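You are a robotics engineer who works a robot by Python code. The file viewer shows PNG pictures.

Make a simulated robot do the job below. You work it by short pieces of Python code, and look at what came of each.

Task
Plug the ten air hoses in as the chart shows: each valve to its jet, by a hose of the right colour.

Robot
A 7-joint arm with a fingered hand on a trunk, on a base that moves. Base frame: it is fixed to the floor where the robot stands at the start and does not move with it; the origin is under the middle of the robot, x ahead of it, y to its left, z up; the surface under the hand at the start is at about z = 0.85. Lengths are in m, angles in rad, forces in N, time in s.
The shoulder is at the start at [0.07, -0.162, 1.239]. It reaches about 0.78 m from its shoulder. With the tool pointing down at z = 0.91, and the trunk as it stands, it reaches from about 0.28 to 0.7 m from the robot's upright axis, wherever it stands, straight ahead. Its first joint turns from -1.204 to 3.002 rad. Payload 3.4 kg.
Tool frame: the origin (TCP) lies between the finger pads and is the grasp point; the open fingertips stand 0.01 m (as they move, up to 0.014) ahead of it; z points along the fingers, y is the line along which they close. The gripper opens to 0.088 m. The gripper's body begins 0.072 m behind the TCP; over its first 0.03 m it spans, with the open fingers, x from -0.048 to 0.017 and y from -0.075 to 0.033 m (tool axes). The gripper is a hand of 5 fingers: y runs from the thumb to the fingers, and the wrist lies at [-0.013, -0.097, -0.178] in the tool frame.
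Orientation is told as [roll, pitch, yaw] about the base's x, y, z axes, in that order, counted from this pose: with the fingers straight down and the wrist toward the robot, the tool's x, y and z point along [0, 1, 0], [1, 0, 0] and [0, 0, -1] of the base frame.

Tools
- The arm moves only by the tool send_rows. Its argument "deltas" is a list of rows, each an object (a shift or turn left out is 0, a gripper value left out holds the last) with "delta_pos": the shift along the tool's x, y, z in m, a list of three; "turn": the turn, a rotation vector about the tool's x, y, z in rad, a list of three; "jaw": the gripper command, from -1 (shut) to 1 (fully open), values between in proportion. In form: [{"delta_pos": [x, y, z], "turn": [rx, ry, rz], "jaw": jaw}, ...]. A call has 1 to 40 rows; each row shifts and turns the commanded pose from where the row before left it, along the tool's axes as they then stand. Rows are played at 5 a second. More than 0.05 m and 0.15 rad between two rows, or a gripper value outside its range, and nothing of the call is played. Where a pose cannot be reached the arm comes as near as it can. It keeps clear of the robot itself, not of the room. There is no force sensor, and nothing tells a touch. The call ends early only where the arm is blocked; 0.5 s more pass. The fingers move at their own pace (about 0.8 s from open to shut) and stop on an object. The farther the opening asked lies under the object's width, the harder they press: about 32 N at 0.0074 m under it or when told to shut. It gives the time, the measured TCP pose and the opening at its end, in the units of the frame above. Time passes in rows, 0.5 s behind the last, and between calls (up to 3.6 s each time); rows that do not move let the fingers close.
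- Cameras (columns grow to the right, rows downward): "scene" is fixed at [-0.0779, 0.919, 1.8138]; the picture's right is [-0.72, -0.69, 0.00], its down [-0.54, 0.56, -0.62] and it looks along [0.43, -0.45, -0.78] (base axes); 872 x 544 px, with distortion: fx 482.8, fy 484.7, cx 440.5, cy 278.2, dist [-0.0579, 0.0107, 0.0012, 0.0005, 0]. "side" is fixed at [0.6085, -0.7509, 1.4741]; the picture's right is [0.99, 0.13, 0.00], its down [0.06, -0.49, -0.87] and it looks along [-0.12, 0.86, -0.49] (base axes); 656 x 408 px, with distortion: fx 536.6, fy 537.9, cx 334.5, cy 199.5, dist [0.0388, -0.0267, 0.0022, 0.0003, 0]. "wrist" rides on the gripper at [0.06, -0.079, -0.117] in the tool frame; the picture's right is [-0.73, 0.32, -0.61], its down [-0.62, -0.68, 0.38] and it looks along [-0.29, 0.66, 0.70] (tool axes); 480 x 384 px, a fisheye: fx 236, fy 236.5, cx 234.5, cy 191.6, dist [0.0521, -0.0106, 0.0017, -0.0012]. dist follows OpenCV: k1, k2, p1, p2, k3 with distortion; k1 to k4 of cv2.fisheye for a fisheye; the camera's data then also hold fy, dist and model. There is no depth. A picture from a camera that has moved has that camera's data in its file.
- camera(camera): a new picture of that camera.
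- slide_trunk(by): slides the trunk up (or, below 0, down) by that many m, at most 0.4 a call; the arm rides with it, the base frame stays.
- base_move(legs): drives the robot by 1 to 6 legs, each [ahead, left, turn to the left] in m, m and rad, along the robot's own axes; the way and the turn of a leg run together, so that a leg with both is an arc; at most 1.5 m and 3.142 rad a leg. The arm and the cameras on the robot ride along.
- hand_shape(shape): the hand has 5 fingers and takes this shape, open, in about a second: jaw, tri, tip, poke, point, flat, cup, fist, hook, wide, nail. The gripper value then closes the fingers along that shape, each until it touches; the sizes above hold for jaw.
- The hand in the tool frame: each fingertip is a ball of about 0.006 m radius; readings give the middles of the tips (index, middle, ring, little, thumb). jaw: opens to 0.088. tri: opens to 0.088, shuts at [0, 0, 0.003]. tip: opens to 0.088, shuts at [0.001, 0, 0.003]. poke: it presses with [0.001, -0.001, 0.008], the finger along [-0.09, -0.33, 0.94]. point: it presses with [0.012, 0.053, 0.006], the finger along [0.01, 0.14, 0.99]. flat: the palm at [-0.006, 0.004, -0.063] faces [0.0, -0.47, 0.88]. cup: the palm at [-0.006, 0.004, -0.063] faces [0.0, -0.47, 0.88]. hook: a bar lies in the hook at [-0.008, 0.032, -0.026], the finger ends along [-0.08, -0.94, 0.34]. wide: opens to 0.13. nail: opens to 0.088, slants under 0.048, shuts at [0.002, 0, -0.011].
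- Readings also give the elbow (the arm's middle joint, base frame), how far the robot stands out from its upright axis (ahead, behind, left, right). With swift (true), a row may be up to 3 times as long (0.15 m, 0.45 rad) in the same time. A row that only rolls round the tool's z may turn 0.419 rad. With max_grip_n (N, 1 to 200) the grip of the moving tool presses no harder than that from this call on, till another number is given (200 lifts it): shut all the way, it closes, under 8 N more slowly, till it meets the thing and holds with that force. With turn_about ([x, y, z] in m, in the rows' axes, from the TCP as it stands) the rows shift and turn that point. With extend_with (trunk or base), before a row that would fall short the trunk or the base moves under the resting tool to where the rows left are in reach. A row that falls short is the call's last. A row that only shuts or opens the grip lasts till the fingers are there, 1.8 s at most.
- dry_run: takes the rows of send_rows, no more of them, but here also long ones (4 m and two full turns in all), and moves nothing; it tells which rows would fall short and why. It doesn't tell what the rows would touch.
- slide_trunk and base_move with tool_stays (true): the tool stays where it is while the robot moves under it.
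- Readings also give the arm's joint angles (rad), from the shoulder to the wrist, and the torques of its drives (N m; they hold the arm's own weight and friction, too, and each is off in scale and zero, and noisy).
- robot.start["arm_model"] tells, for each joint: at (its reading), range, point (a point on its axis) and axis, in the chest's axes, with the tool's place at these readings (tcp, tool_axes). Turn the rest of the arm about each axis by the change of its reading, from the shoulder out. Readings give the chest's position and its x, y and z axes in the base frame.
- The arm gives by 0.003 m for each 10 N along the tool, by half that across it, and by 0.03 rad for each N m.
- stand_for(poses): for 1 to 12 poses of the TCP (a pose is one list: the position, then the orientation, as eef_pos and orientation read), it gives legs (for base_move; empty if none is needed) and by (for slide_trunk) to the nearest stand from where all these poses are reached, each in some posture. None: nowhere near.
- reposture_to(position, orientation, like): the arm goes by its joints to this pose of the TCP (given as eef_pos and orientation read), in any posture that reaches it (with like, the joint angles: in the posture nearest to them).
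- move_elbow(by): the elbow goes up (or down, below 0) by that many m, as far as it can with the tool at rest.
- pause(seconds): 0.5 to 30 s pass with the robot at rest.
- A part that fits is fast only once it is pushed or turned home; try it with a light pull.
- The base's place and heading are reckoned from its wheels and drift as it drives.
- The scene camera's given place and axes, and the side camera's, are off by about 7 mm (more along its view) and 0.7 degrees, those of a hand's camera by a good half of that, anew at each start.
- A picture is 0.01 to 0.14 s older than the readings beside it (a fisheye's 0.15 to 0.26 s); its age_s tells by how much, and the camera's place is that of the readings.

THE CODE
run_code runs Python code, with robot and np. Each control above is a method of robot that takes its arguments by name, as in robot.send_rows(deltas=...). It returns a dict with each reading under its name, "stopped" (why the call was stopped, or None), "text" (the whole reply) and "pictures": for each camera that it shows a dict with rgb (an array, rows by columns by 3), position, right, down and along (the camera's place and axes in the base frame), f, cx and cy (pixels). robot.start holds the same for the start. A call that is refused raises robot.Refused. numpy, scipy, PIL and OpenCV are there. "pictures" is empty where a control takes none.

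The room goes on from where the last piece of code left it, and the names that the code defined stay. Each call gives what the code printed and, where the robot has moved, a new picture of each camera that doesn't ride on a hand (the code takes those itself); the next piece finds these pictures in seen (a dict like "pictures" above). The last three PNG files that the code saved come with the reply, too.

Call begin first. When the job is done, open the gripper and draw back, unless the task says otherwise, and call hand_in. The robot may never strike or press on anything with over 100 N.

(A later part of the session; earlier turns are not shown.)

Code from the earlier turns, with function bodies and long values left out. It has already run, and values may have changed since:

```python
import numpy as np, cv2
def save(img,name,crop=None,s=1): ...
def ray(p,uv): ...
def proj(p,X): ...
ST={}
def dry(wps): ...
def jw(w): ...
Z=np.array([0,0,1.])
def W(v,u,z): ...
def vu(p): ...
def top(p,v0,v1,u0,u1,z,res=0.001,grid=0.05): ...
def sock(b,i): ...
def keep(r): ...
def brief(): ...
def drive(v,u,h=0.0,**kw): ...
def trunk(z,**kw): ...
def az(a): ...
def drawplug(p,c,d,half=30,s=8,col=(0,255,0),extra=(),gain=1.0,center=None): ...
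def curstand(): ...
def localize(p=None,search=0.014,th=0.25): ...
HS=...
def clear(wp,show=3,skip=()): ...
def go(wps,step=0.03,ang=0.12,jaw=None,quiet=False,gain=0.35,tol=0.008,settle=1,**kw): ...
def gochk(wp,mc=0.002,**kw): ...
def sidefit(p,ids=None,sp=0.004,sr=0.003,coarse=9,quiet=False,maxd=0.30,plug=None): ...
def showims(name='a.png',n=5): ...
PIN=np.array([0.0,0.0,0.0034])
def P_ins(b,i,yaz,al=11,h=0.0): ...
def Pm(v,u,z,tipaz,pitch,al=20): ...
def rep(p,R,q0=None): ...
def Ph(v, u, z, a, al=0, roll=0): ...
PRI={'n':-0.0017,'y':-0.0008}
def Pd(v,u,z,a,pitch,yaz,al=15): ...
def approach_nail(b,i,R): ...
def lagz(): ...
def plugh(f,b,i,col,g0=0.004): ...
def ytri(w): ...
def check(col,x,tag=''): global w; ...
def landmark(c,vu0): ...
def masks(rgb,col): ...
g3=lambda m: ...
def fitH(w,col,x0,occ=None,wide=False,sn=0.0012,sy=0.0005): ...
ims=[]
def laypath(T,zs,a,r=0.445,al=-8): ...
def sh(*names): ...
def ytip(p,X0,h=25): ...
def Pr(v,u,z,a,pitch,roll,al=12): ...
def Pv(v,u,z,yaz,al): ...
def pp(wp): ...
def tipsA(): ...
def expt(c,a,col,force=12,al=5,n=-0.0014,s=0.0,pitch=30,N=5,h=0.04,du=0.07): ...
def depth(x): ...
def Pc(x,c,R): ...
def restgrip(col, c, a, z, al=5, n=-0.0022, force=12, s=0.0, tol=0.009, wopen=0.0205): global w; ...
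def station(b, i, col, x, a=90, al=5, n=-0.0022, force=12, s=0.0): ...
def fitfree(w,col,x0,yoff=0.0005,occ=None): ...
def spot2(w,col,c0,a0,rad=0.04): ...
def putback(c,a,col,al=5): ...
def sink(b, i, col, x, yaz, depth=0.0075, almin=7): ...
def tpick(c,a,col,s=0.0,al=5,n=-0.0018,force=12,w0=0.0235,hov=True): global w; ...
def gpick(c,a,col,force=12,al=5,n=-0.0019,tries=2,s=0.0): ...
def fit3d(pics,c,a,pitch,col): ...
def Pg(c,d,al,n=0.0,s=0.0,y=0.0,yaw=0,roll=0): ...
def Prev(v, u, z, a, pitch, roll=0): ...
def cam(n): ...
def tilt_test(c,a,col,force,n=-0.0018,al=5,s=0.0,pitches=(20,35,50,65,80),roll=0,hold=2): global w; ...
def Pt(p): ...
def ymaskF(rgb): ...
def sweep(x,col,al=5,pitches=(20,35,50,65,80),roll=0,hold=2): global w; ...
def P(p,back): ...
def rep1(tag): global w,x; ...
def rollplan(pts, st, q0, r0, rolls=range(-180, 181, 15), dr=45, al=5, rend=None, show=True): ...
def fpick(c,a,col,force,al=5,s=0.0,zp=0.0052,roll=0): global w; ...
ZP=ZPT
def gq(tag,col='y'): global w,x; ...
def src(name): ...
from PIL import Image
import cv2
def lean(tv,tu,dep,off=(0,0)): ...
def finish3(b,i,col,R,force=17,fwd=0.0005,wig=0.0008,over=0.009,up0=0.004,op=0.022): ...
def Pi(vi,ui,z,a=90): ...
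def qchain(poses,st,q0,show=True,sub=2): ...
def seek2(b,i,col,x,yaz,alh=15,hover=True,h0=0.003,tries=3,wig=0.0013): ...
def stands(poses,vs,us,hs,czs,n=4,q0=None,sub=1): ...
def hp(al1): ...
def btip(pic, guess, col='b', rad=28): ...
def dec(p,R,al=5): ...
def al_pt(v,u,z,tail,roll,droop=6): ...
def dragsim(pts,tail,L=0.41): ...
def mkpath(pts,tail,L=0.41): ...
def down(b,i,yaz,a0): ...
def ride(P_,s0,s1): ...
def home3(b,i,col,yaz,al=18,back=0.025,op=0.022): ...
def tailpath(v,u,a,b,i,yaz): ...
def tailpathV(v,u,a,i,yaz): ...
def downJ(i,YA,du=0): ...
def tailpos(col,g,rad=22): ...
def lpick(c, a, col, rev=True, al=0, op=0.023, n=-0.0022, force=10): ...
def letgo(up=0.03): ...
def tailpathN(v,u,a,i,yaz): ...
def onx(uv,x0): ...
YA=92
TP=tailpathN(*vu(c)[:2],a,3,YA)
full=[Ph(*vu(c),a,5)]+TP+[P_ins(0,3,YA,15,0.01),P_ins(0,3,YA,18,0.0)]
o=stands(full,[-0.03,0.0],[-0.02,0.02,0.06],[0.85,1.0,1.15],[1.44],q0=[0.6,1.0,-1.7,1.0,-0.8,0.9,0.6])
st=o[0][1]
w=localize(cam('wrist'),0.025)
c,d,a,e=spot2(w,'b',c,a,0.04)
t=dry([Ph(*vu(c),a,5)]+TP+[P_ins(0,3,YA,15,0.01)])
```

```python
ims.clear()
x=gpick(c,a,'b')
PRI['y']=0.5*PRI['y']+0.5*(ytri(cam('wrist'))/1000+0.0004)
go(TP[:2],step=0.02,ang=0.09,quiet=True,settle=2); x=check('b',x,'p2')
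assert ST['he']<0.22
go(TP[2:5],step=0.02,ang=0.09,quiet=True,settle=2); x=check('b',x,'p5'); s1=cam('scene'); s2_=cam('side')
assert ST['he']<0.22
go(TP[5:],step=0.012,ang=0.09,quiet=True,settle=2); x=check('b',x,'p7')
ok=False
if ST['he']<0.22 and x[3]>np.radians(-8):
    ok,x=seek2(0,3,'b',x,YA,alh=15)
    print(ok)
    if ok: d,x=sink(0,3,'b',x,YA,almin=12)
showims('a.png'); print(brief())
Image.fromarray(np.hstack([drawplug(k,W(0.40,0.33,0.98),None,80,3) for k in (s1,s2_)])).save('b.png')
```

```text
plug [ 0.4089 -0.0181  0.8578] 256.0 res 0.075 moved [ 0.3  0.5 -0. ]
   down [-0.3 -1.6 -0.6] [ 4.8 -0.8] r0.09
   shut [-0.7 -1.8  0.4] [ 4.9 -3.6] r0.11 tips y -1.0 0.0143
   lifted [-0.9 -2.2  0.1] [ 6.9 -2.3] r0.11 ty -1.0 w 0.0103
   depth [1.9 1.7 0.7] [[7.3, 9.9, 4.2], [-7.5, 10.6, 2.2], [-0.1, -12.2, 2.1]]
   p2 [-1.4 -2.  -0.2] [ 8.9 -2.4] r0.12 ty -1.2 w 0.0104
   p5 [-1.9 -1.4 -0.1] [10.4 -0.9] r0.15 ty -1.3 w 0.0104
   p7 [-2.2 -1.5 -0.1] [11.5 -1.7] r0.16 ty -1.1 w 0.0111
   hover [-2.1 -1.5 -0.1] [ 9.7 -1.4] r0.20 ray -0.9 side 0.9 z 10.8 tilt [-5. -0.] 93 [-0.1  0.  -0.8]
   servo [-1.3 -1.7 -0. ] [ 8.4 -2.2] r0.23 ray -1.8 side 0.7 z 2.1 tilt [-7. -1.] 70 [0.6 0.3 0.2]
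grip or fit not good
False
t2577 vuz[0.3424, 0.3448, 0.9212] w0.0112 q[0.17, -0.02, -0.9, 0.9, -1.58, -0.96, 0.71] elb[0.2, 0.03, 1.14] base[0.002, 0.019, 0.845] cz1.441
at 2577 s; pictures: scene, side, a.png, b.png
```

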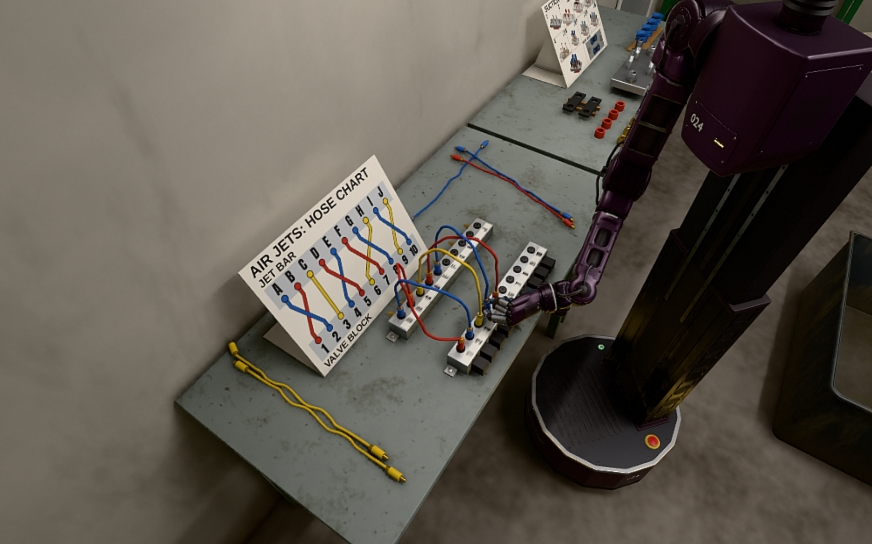

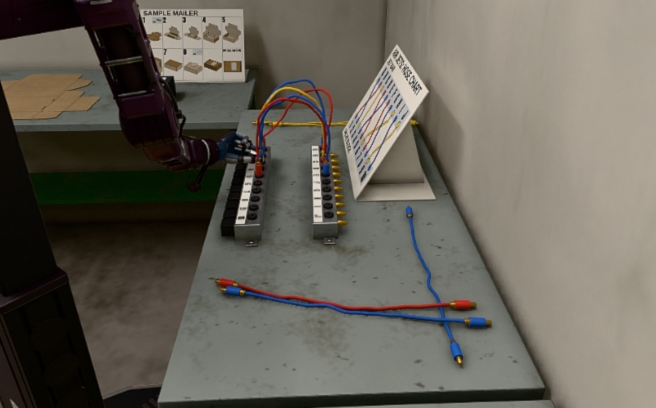

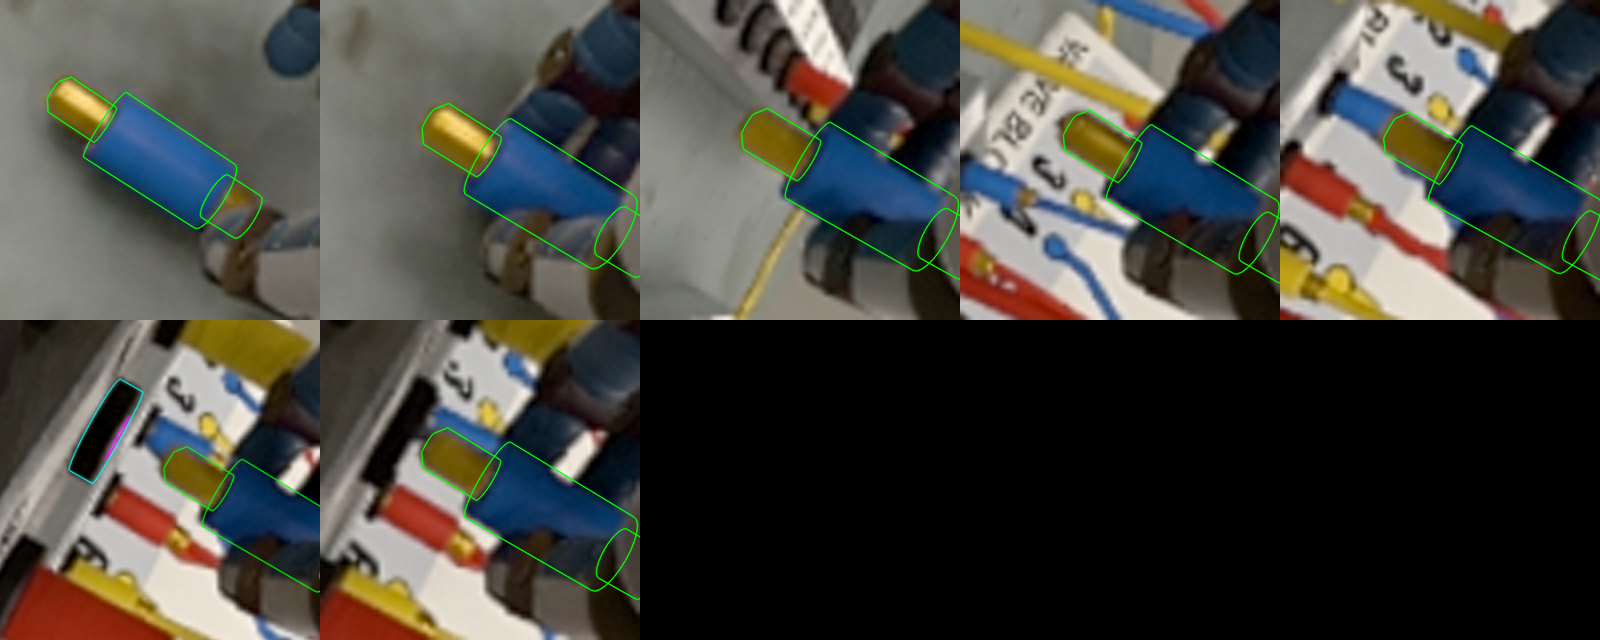

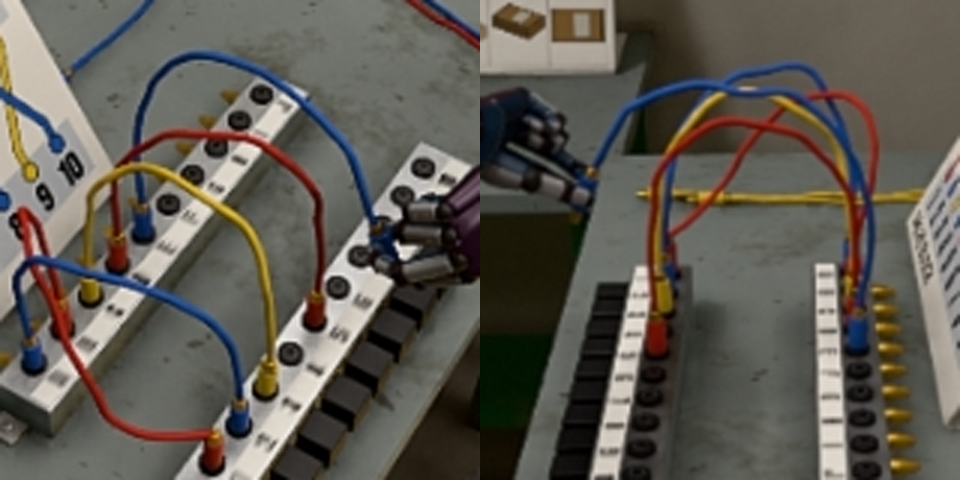

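```python
code=open('/workdir/runs/start0/lib62.py').read().replace("0.22","0.29")
open('/workdir/runs/start0/lib68.py','w').write(code); exec(code)
ims.clear()
ok,x=seek2(0,3,'b',x,YA,alh=15,hover=False)
print(ok)
if ok: d,x=sink(0,3,'b',x,YA,almin=12)
showims('a.png'); print(brief())
```

```text
servo [-1.3 -1.7  0. ] [ 8.3 -2.3] r0.23 ray -1.9 side 0.7 z 2.1 tilt [-7. -1.] 70 [0.6 0.3 0.2]
   servo [-1.3 -1.6 -0. ] [ 7.8 -2.2] r0.23 ray -0.4 side 0.7 z 2.9 tilt [-7. -1.] 69 [-0.1  0.6 -0.9]
   tap [-0.9 -1.3 -0.1] [ 5.1 -2.5] r0.23 ray -0.3 side -0.1 z -1.3 tilt [-10.  -2.] 56 [0.5 0.8 0.7]
   slide [-2.  -1.1 -0.2] [ 9.4 -2.4] r0.22 ray 2.3 side -0.2 z -1.7 tilt [-5. -2.] 54 [0.5 0.8 0.9]
   slide [-1.4 -1.4 -0.2] [10.6 -2.6] r0.22 ray 1.1 side -0.1 z -2.7 tilt [-4. -2.] 52 [-0.2  1.1  0.7]
      F [-0. -1. -4.]
True
   sunk [-3.1 -1.7 -0.2] [14.5 -1.3] r0.14 tip [ 0.9  0.3 -5.7] F [ 1. -1. -8.] lag [-0.8  1.4  3.9]
t2586 vuz[0.3425, 0.3454, 0.9141] w0.0099 q[0.29, -0.04, -1.18, 0.68, -1.45, -1.12, 0.87] elb[0.21, 0.06, 1.15] base[0.002, 0.019, 0.845] cz1.441
at 2586 s; pictures: scene, side, a.png
```

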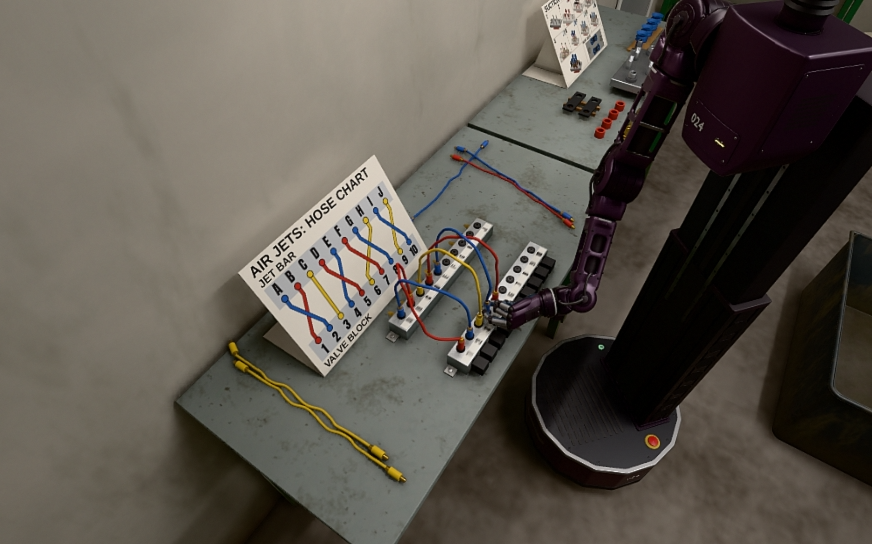

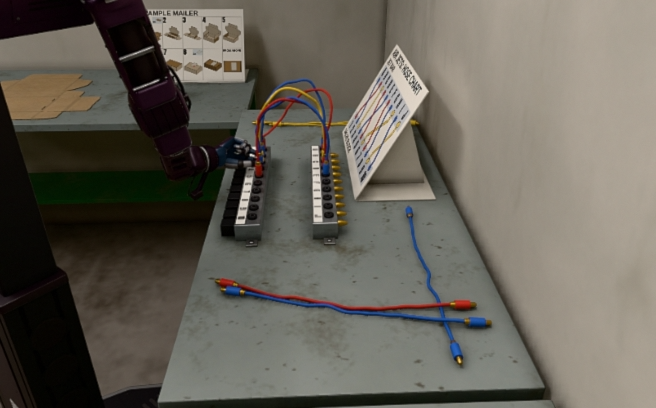

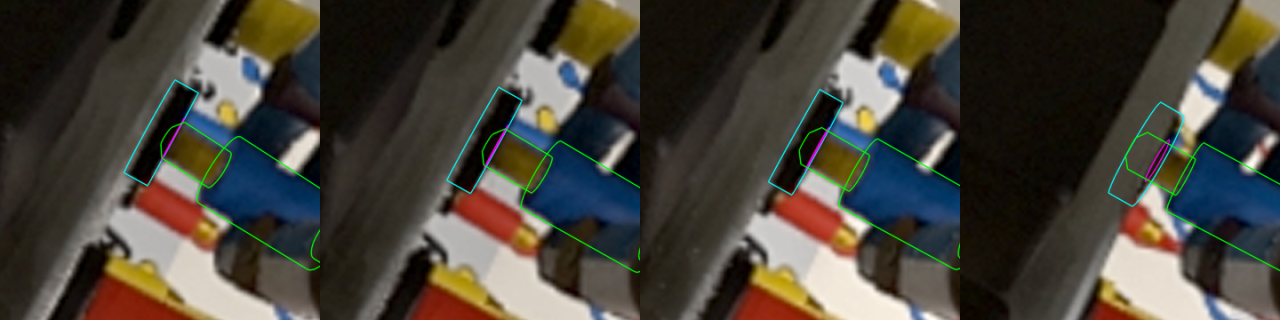

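```python
ims.clear()
print(home3(0,3,'b',92,op=0.0195,back=0.035))
showims('a.png'); print(brief())
```

```text
open t2588.8 gap 5.3 r0.20 brass 77 rel [ 4.  -0.4  3.8] F [ 0. -1. -1.] [[7.8, 16.2, 2.6], [-0.3, -16.9, 1.9]] 75
   push lag 3.3 t2593.7 gap 3.6 r0.25 brass 42 rel [-2.1  0.2 -0.8] F [  0.  -2. -14.] [[6.9, 9.1, 3.1], [-6.1, -10.3, 1.2]] 62
   more lag 5.0 t2595.8 gap 4.4 r0.28 brass 39 rel [-3.1 -0.5 -0.8] F [ -0.  -1. -16.] [[7.0, 7.9, 2.9], [-6.0, -10.7, 1.6]] 60
   more lag 3.4 t2597.9 gap 0.5 r0.18 brass 0 rel [-1.9 -0.4 -0.6] F [ -0.  -1. -13.] [[6.7, 9.1, 2.8], [-4.0, -12.2, 2.4]] 54
   pull lag -2.8 t2599.6 gap -0.5 r0.14 brass 0 rel [1.5 1.  0.6] F [2. 0. 4.] [[8.2, 9.8, 3.5], [-0.9, -10.9, 1.9]] 62
   free t2604.0 gap -0.2 r0.15 brass 0 rel [ 9.6  1.3 39.1] F [-1.  0.  0.] [[8.7, 14.4, 2.4], [-0.2, -15.9, 2.2]] 78
True
t2604 vuz[0.3069, 0.3416, 0.9309] w0.0209 q[0.21, 0.04, -1.17, 1.05, -1.27, -1.13, 0.6] elb[0.21, 0.03, 1.14] base[0.002, 0.019, 0.845] cz1.441
at 2604 s; pictures: scene, side, a.png
```

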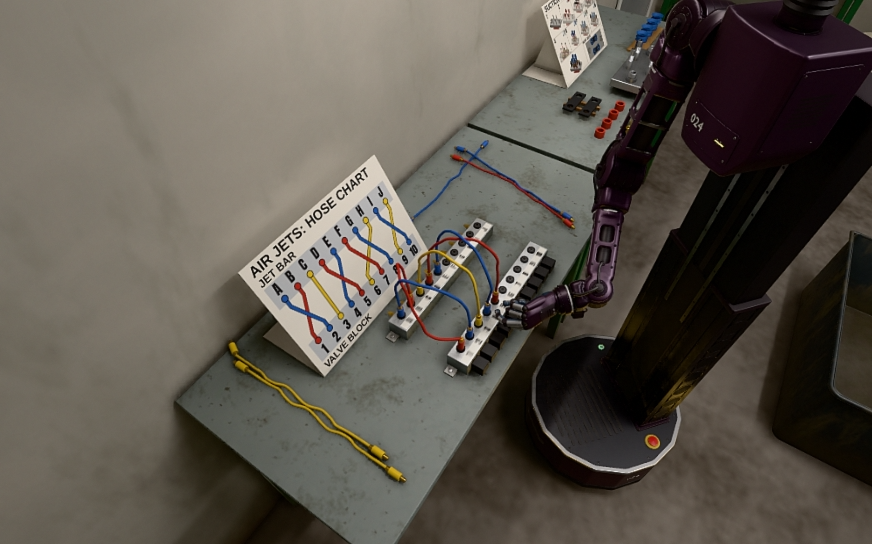

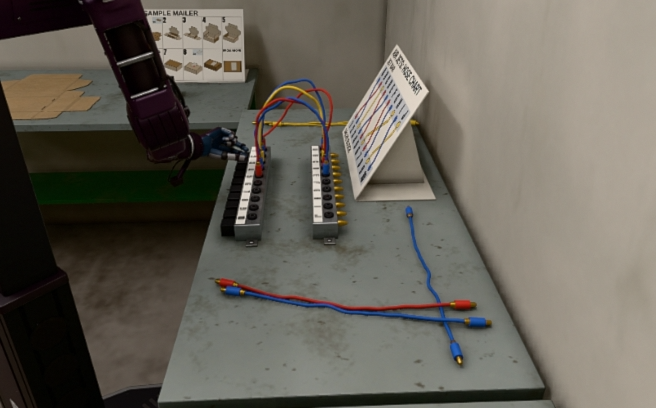

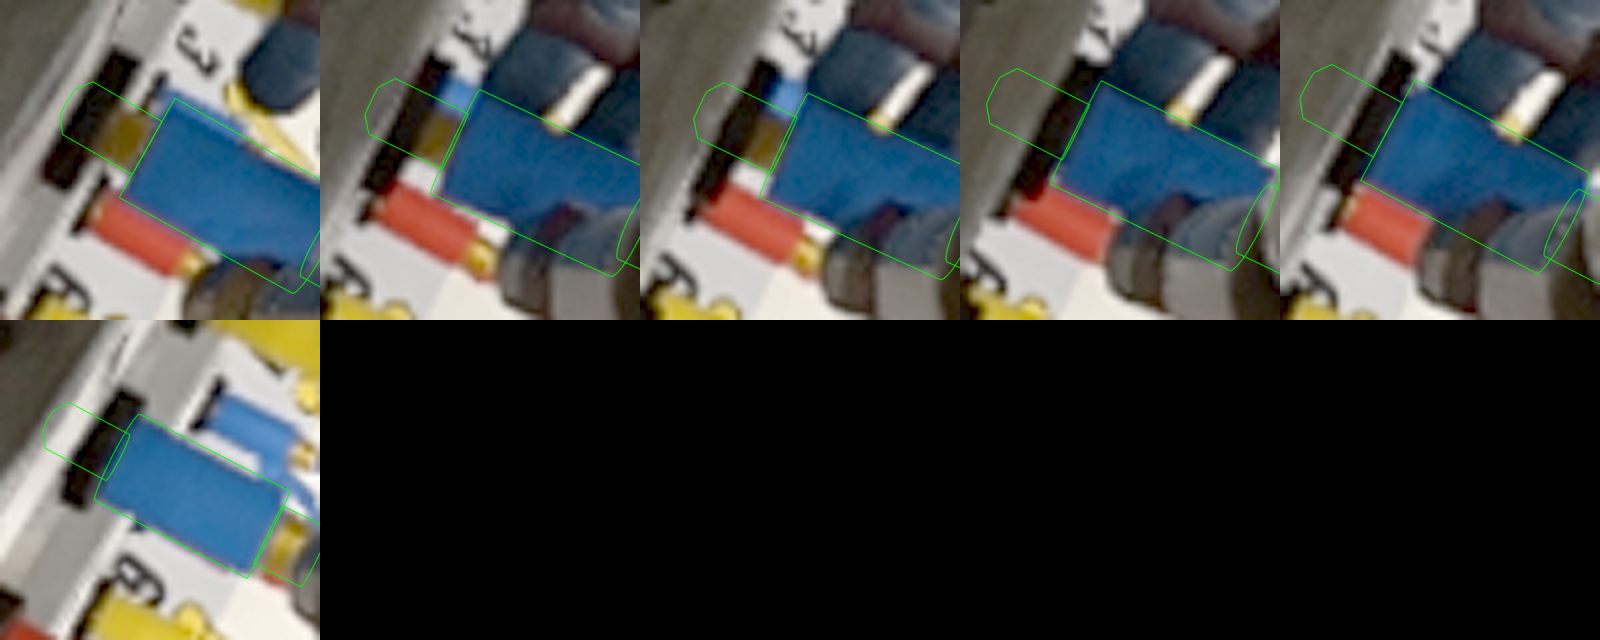

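```python
ims.clear()
COL={(1,0):'b',(0,1):'b',(0,0):'r',(1,1):'r',(0,2):'y',(1,2):'y',(1,3):'r',(0,4):'r',(1,4):'b',(0,3):'b'}
def review(keys,half=14,s=14,fit=True):
    w=cam('wrist'); f=sidefit(w,coarse=4,quiet=True,maxd=0.36); 
    if not(f['fit'][1]>=18 and f['fit'][2]<0.0012): f=w; print('no sidefit')
    for k in keys:
        g,(c_,d_),e=plugh(f,*k,COL[k],0.0005); print(k,'gap %.1f'%(g*1000),'r%.2f'%e,'dist %.2f'%np.linalg.norm(sock(*k)-f['position']))
        ims.append(np.vstack([drawplug(f,c_,None,half,s,gain=1.6,center=sock(*k)+0.014*Z),drawplug(f,sock(*k)+0.013*Z,-Z,half,s,gain=1.6,center=sock(*k)+0.014*Z)]))
review([(1,0),(1,1),(1,2),(1,3)])
Image.fromarray(np.hstack(ims)).save('a.png')
```

```text
(1, 0) gap -0.3 r0.22 dist 0.39
(1, 1) gap -11.3 r0.41 dist 0.37
(1, 2) gap 1.7 r0.27 dist 0.36
(1, 3) gap 1.7 r0.37 dist 0.35
at 2604 s; pictures: a.png
```

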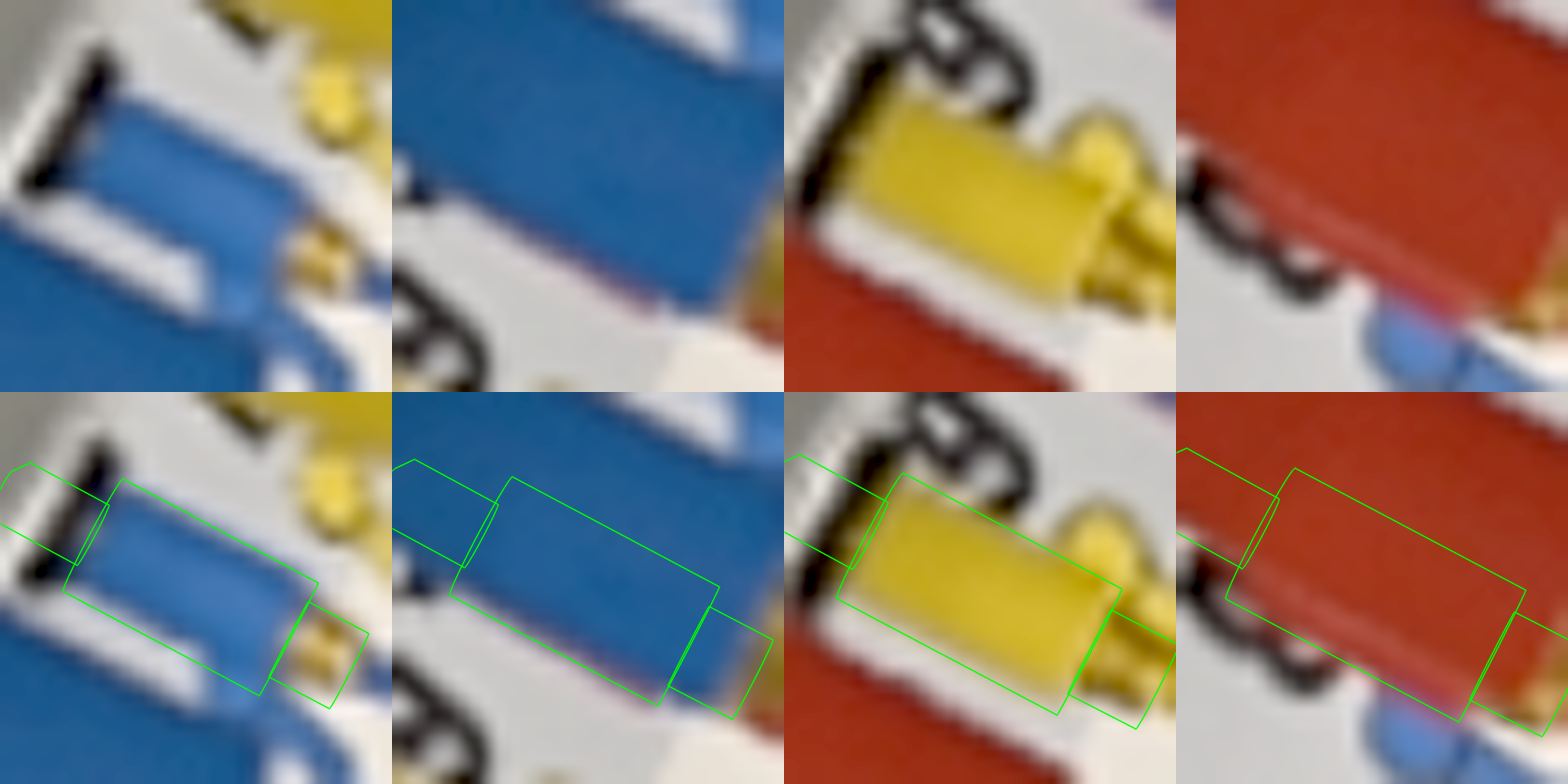

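```python
ims.clear()
gochk([(ST['p']-0.02*az(0)+0.03*Z,ST['R']),Pv(0.30,0.18,1.05,100,25),Pv(0.36,0.05,1.08,110,35)],quiet=True)
sw=[Ph(0.58,-0.155,0.86,180,0),Ph(0.46,-0.2,0.86,180,0),Ph(0.36,-0.21,0.86,180,0),Ph(0.30,-0.05,0.858,165,5)]
o=stands(sw,[-0.1,-0.02],[-0.2,-0.1,0.0],[0.4,0.7,1.0],[1.36,1.44])
```

```text
[-0.02 -0.2   0.7   1.36] [0.63, 0.95, 0.7, 0.63] [ 0.9  0.8 -1.6  0.7 -0.5  0.7  1.4] [ 0.8  0.8 -1.8  1.9 -0.  -0.6  1.3]
[-0.02 -0.1   0.7   1.36] [0.53, 0.97, 0.8, 0.54] [ 0.7  0.9 -1.5  0.6 -0.4  0.9  1.2] [-0.1  1.  -0.9  2.   0.3 -0.5  0.6]
[-0.02 -0.1   1.    1.36] [0.52, 0.8, 0.76, 0.46] [ 0.2  1.2 -1.2  0.7 -0.1  0.9  1. ] [-0.   1.3 -1.3  2.   2.4  0.5 -1.3]
[-0.02 -0.2   1.    1.36] [0.75, 1.02, 0.3, 0.54] [ 0.5  1.2 -1.4  0.8 -0.2  0.7  1.2] [-0.5  0.5 -0.1  2.   0.5 -0.7 -0. ]
at 2607 s; pictures: scene, side
```

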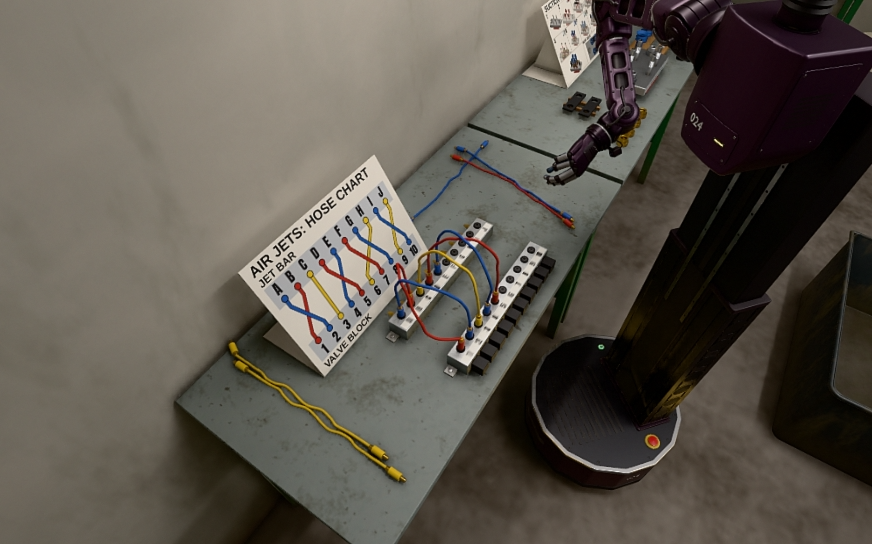

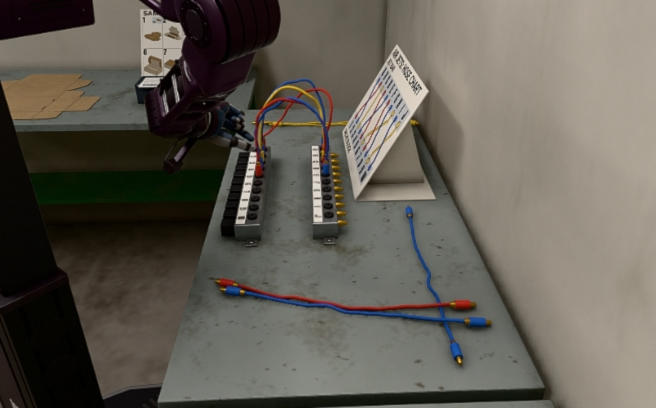

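```python
drive(-0.02,-0.12,0.7)
trunk(1.38)
rep(*Ph(0.50,-0.10,1.03,180,0),q0=[0.6,1.3,-1.4,1.6,-0.4,0.6,1.5])
w=cam('wrist'); w=localize(w,0.02)
Image.fromarray(top(w,0.26,0.80,-0.32,0.12,ZP-0.003,0.0006,0.05)).save('a.png')
sd=cam('side'); Image.fromarray(top(sd,0.26,0.80,-0.32,0.12,ZP-0.003,0.0006,0.05)).save('b.png')
```

```text
drive t2609 vuz[0.3367, -0.1426, 1.084] w0.0209 q[-0.45, 1.4, -0.99, 2.39, -1.2, -0.97, 0.81] elb[0.32, -0.44, 1.36] base[-0.019, -0.122, 0.704] cz1.442 
trunk t2611 vuz[0.3367, -0.1425, 1.0224] w0.0209 q[-0.44, 1.4, -1.0, 2.39, -1.2, -0.97, 0.82] elb[0.32, -0.44, 1.3] base[-0.019, -0.122, 0.704] cz1.380 
like [ 1.    1.41 -1.52  1.74 -1.21  0.56  2.26] 0.75
repost t2614 vuz[0.4994, -0.1002, 1.0334] w0.0209 q[0.9, 1.41, -1.41, 1.76, -1.26, 0.57, 2.31] elb[0.38, -0.39, 1.34] base[-0.019, -0.122, 0.704] cz1.382 
localize: too few sockets 1
at 2614 s; pictures: scene, side, a.png, b.png
```

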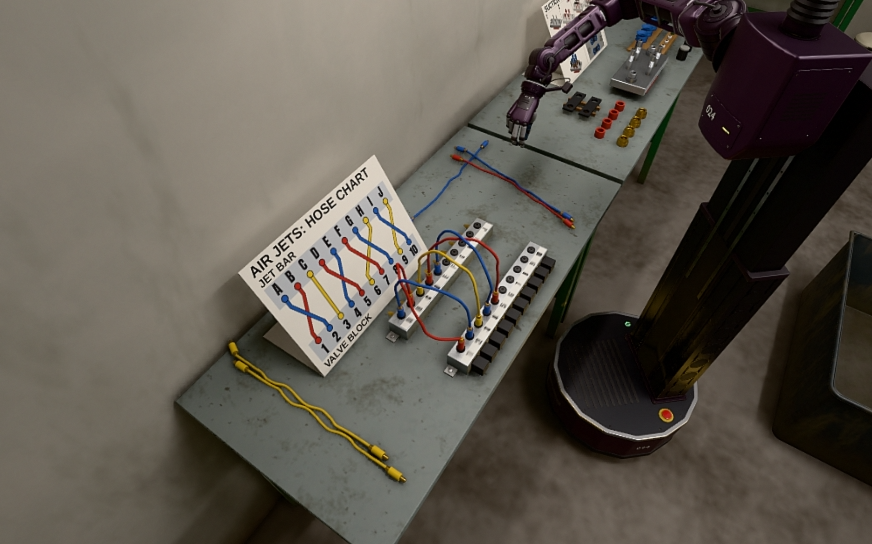

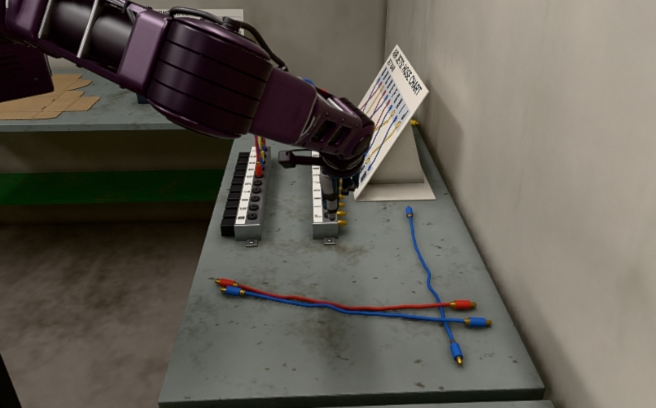

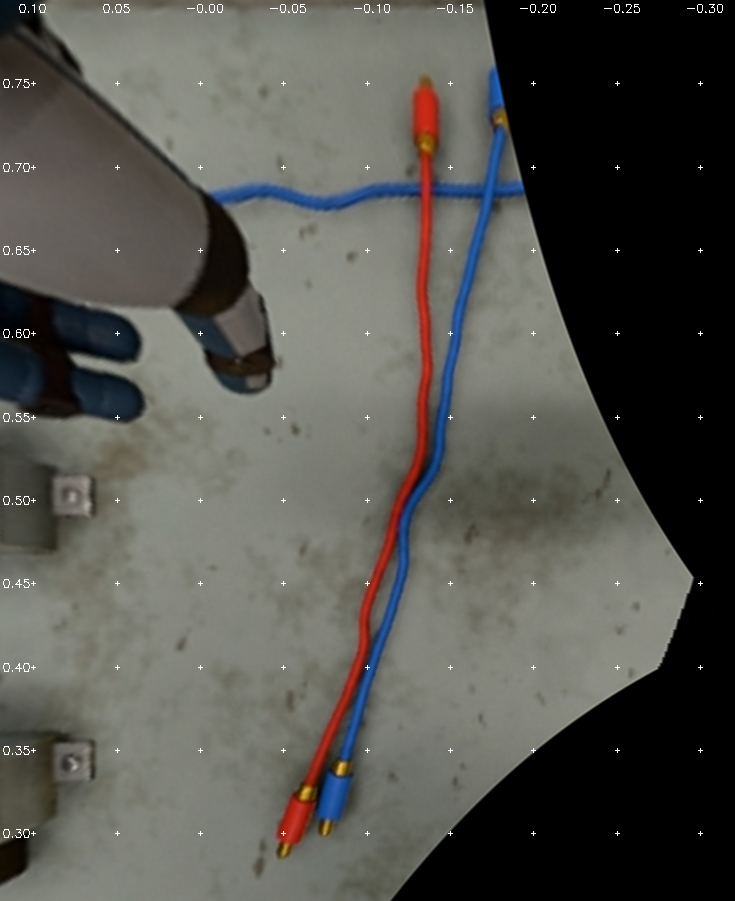

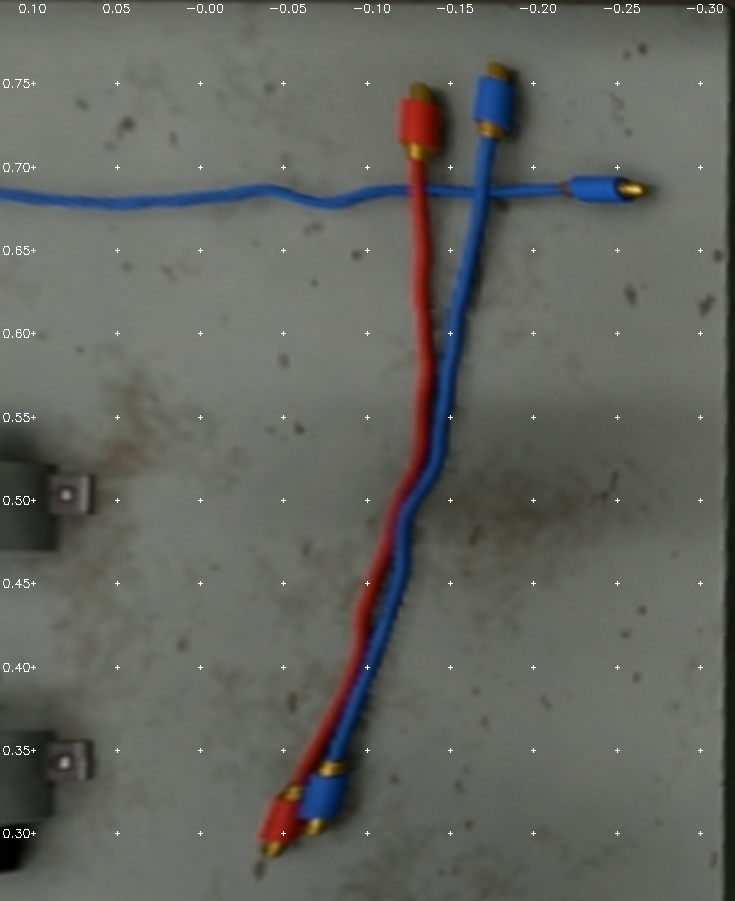

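```python
def Pf(v,uf,z,al): return Ph(v,uf-0.0165,z,178,al)
wp=[Pf(0.643,-0.148,0.89,-12),Pf(0.643,-0.148,0.866,-12)+(0.008,)]
print(dry(wp)[:100])
gochk(wp,quiet=True,settle=3,jaw=jw(0.022)); w=cam('wrist'); print(vu(ST['mp']+ST['mR']@PIN),tipsA()[[0,1,4]])
save(w['rgb'],'a.png',(130,120,330,300),4)
```

```text
would fall short: row 2, 3, 4 (row 2: the arm is stretched; short by 0.004 m and 0.0 rad; the last p
would fall short: row 2, 3, 4 (row 2: the arm is stretched; short by 0.004 m and 0.0 rad; the last pose is in reach with the trunk moved by -0.1 m; with extend_with the robot looks for a place from which the rows are in reach)

Traceback (most recent call last):
  File "code372", line 4, in <module>
    gochk(wp,quiet=True,settle=3,jaw=jw(0.022)); w=cam('wrist'); print(vu(ST['mp']+ST['mR']@PIN),tipsA()[[0,1,4]])
    ~~~~~^^^^^^^^^^^^^^^^^^^^^^^^^^^^^^^^^^^^^^
Stop
at 2614 s; pictures: scene, side
```

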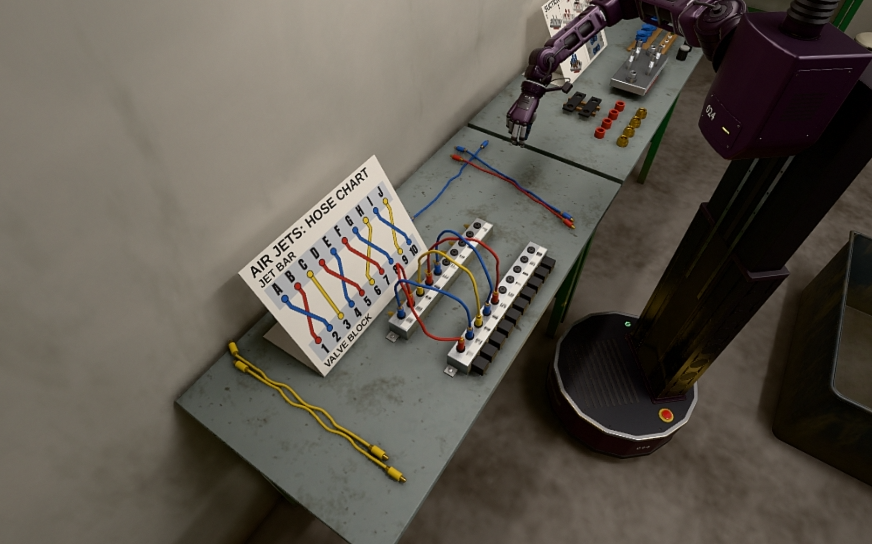

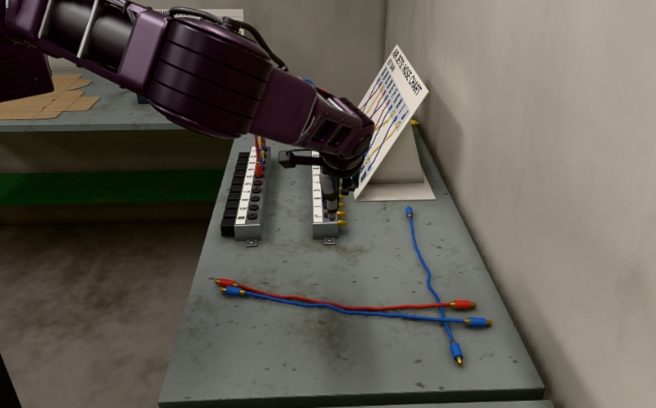

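```python
trunk(1.28)
gochk(wp,quiet=True,settle=3,jaw=jw(0.022)); w=cam('wrist'); print(vu(ST['mp']+ST['mR']@PIN),tipsA()[[0,1,4]],brief())
save(w['rgb'],'a.png',(130,120,330,300),4)
```

```text
trunk t2616 vuz[0.4995, -0.0995, 0.9321] w0.0209 q[0.98, 1.41, -1.5, 1.76, -1.24, 0.56, 2.29] elb[0.38, -0.39, 1.24] base[-0.019, -0.122, 0.704] cz1.280 
[ 0.6425 -0.1651  0.8648] [[  8.5  17.6   2.9]
 [ -7.3  16.7   2.8]
 [ -0.1 -17.4   1.1]] t2619 vuz[0.6418, -0.1647, 0.8683] w0.0225 q[0.79, 1.16, -1.29, 0.97, -0.78, 0.69, 1.46] elb[0.4, -0.34, 1.18] base[-0.019, -0.122, 0.704] cz1.280
at 2619 s; pictures: scene, side, a.png
```

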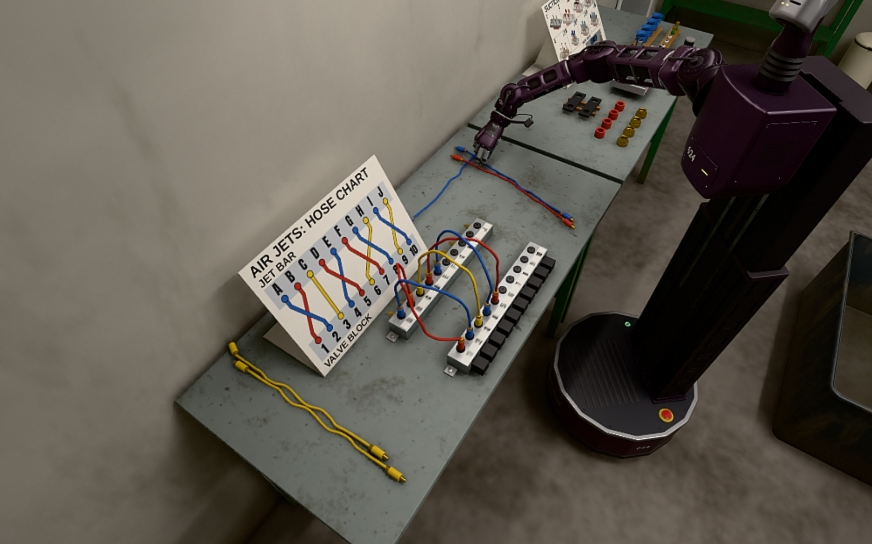

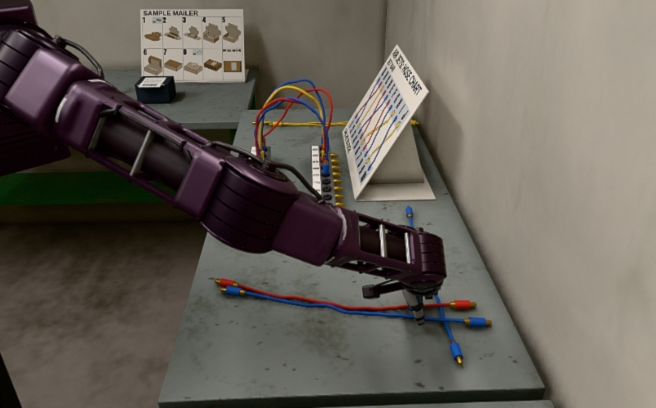

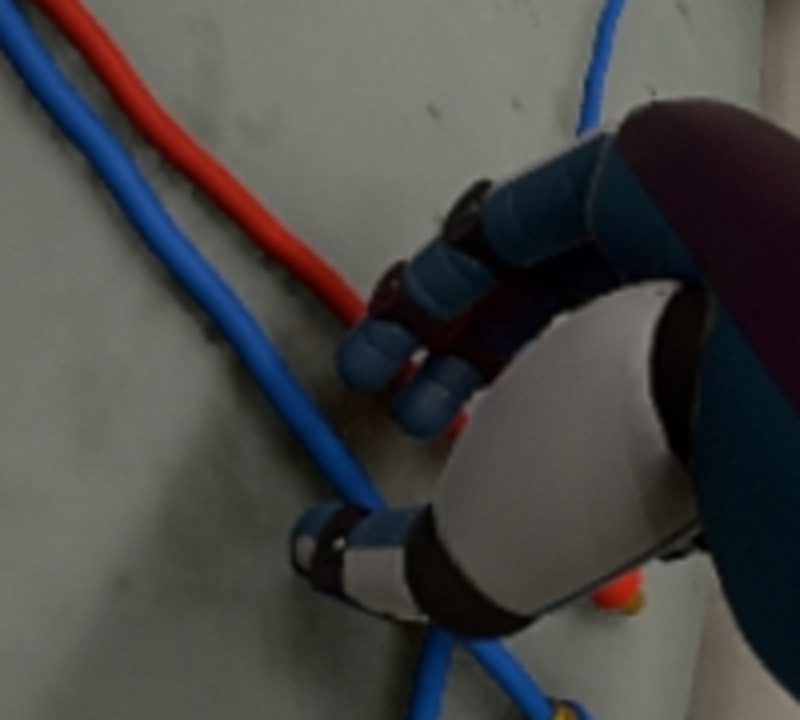

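```python
wp=[Pf(0.643,-0.148,0.8588,-10)+(0.004,),Pf(0.62,-0.165,0.8585,-8)+(0.008,),Pf(0.57,-0.185,0.858,-4)+(0.01,),Pf(0.48,-0.20,0.858,0)+(0.012,),Pf(0.385,-0.205,0.858,0)+(0.012,),Pf(0.385,-0.20,0.89,0)+(0.01,),Ph(0.38,-0.13,0.96,170,0)]
gochk(wp,quiet=True,settle=3)
w=cam('wrist'); Image.fromarray(top(w,0.24,0.60,-0.32,0.12,ZP-0.003,0.0006,0.05)).save('a.png')
```

```text
at 2628 s; pictures: scene, side, a.png
```

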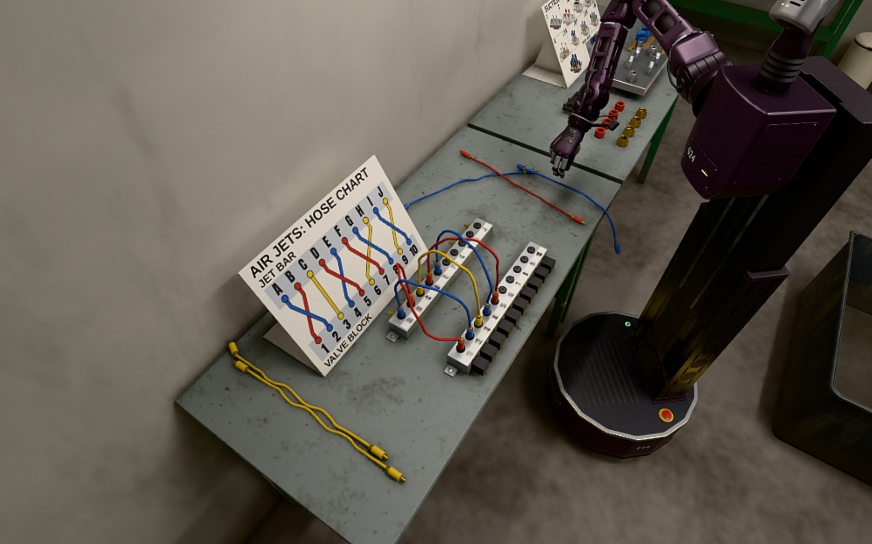

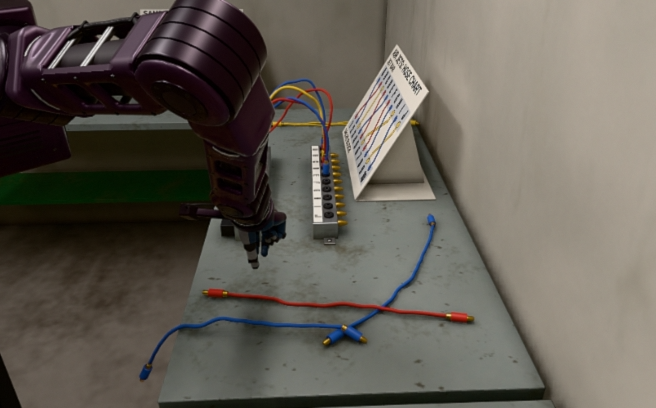

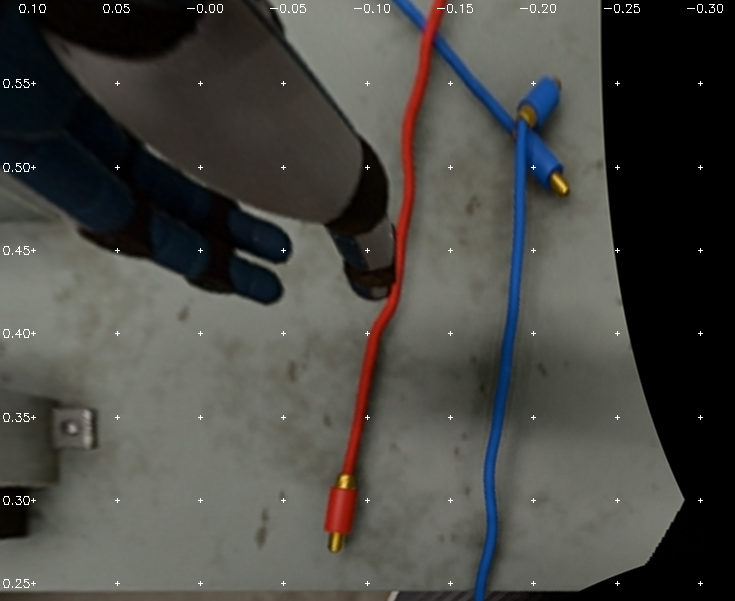

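```python
code='''
def hosepick(v,u,a,al=0,z=0.8568,op=0.018,force=8):
    gochk([Ph(v,u,0.89,a,al),Ph(v,u,0.866,a,al)+(0.008,)],quiet=True,settle=2,jaw=jw(op))
    go([Ph(v,u,z,a,al)],step=0.004,quiet=True,settle=3,gain=0)
    dd=W(v,u,z)-(ST['mp']+ST['mR']@PIN)
    if abs(dd[2])>0.0007 or np.linalg.norm(dd)>0.003: go([(ST['p']+0.8*dd,ST['R'])],step=0.004,quiet=True,settle=3,gain=0)
    w0=cam('wrist'); print(vu(ST['mp']+ST['mR']@PIN))
    keep(robot.send_rows(deltas=[{'jaw':-1},{'jaw':-1},{},{}],max_grip_n=force))
    go([(ST['p']+0.025*Z,ST['R'])],step=0.008,quiet=True,settle=3); w=cam('wrist'); T=tipsA(); print(T[[0,1,4]].tolist())
    Image.fromarray(np.hstack([cv2.resize(k['rgb'][120:300,130:330],None,fx=3,fy=3,interpolation=cv2.INTER_CUBIC) for k in (w0,w)])).save('a.png')
'''
open('/workdir/runs/start0/lib69.py','w').write(code); exec(code)
hosepick(0.455,-0.1915,178,0,z=0.8562)
```

```text
t2632 vuz[0.4553, -0.1911, 0.8625] w0.0185 q[-1.17, 1.85, 0.03, 1.75, 0.58, 0.29, 0.52] elb[0.4, -0.37, 1.28] base[-0.019, -0.122, 0.704] cz1.274  err [0.6 0.2 4.9] 0.005
out of reach, approached as far as the arm can: row 1 (row 1: joint 1 at its end (1 is at the shoulder); short by 0.005 m and 0.0 rad)
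Traceback (most recent call last):
  File "code375", line 13, in <module>
    hosepick(0.455,-0.1915,178,0,z=0.8562)
    ~~~~~~~~^^^^^^^^^^^^^^^^^^^^^^^^^^^^^^
Stop
at 2632 s; pictures: scene, side
```

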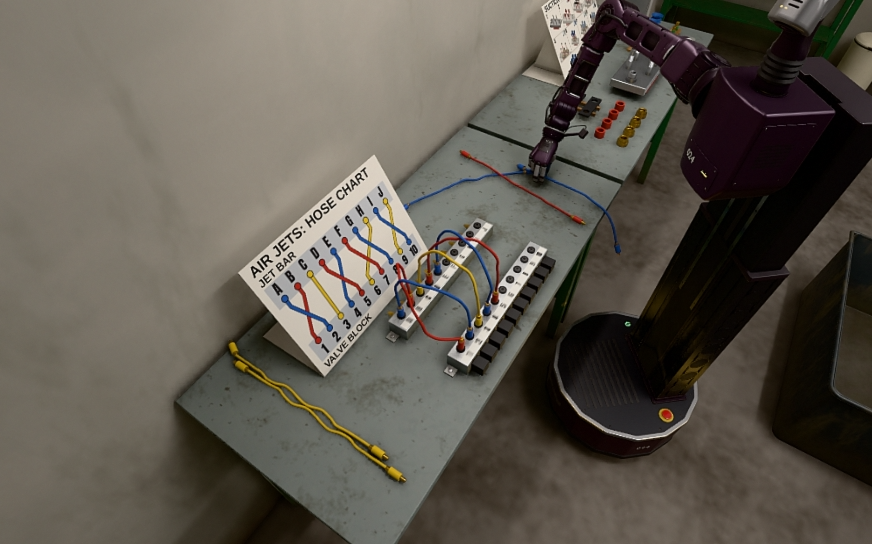

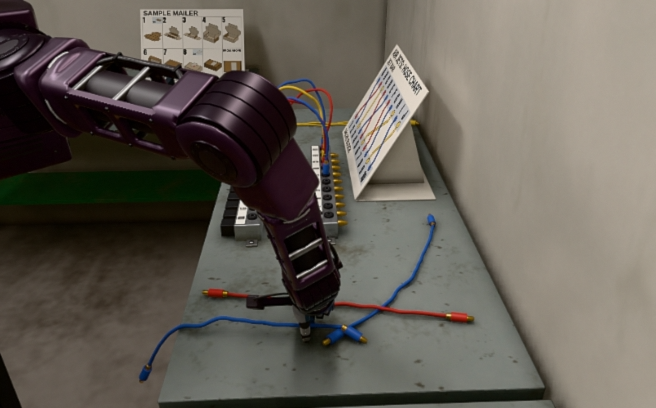

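```python
go([Ph(0.455,-0.19,0.90,178,0),Ph(0.47,-0.17,0.97,178,0)],quiet=True)
lift=[Ph(0.455,-0.1915,0.857,178,0),Ph(0.455,-0.195,1.0,178,-10),Ph(0.46,-0.20,1.12,178,-20),Ph(0.55,-0.225,1.11,178,-20),Ph(0.63,-0.245,1.02,178,-15),Ph(0.655,-0.25,0.96,178,-12),Ph(0.635,-0.25,0.866,178,-10)]
m,q1,q=qchain(lift,curstand(),[1.2,1.3,-1.8,1.7,-0.6,0.3,1.6])
rep(*Ph(0.46,-0.185,0.96,178,0),q0=q1)
print(dry(lift)[:300])
```

```text
[-0.02 -0.12  0.7   1.27] [0.78, 0.36, 0.21, 0.61, 0.57, 0.47, 0.53] [ 0.8  1.5 -1.6  1.7 -0.6  0.3  1.5] [ 0.7  1.2 -1.3  0.8 -0.6  0.9  1.2]
like [ 0.77  1.73 -1.39  1.96 -0.98  0.5   2.02] 0.56
repost t2636 vuz[0.4591, -0.1841, 0.9626] w0.0185 q[0.62, 1.75, -1.26, 1.98, -0.96, 0.47, 2.02] elb[0.33, -0.44, 1.3] base[-0.019, -0.122, 0.704] cz1.271 
every row is in reach
fingertips at the last pose, as now bent (base frame): [[0.65, -0.126, 0.867], [0.664, -0.124, 0.869], [0.672, -0.144, 0.92], [0.68, -0.144, 0.927], [0.661, -0.155, 0.869]]
at 2636 s; pictures: scene, side
```

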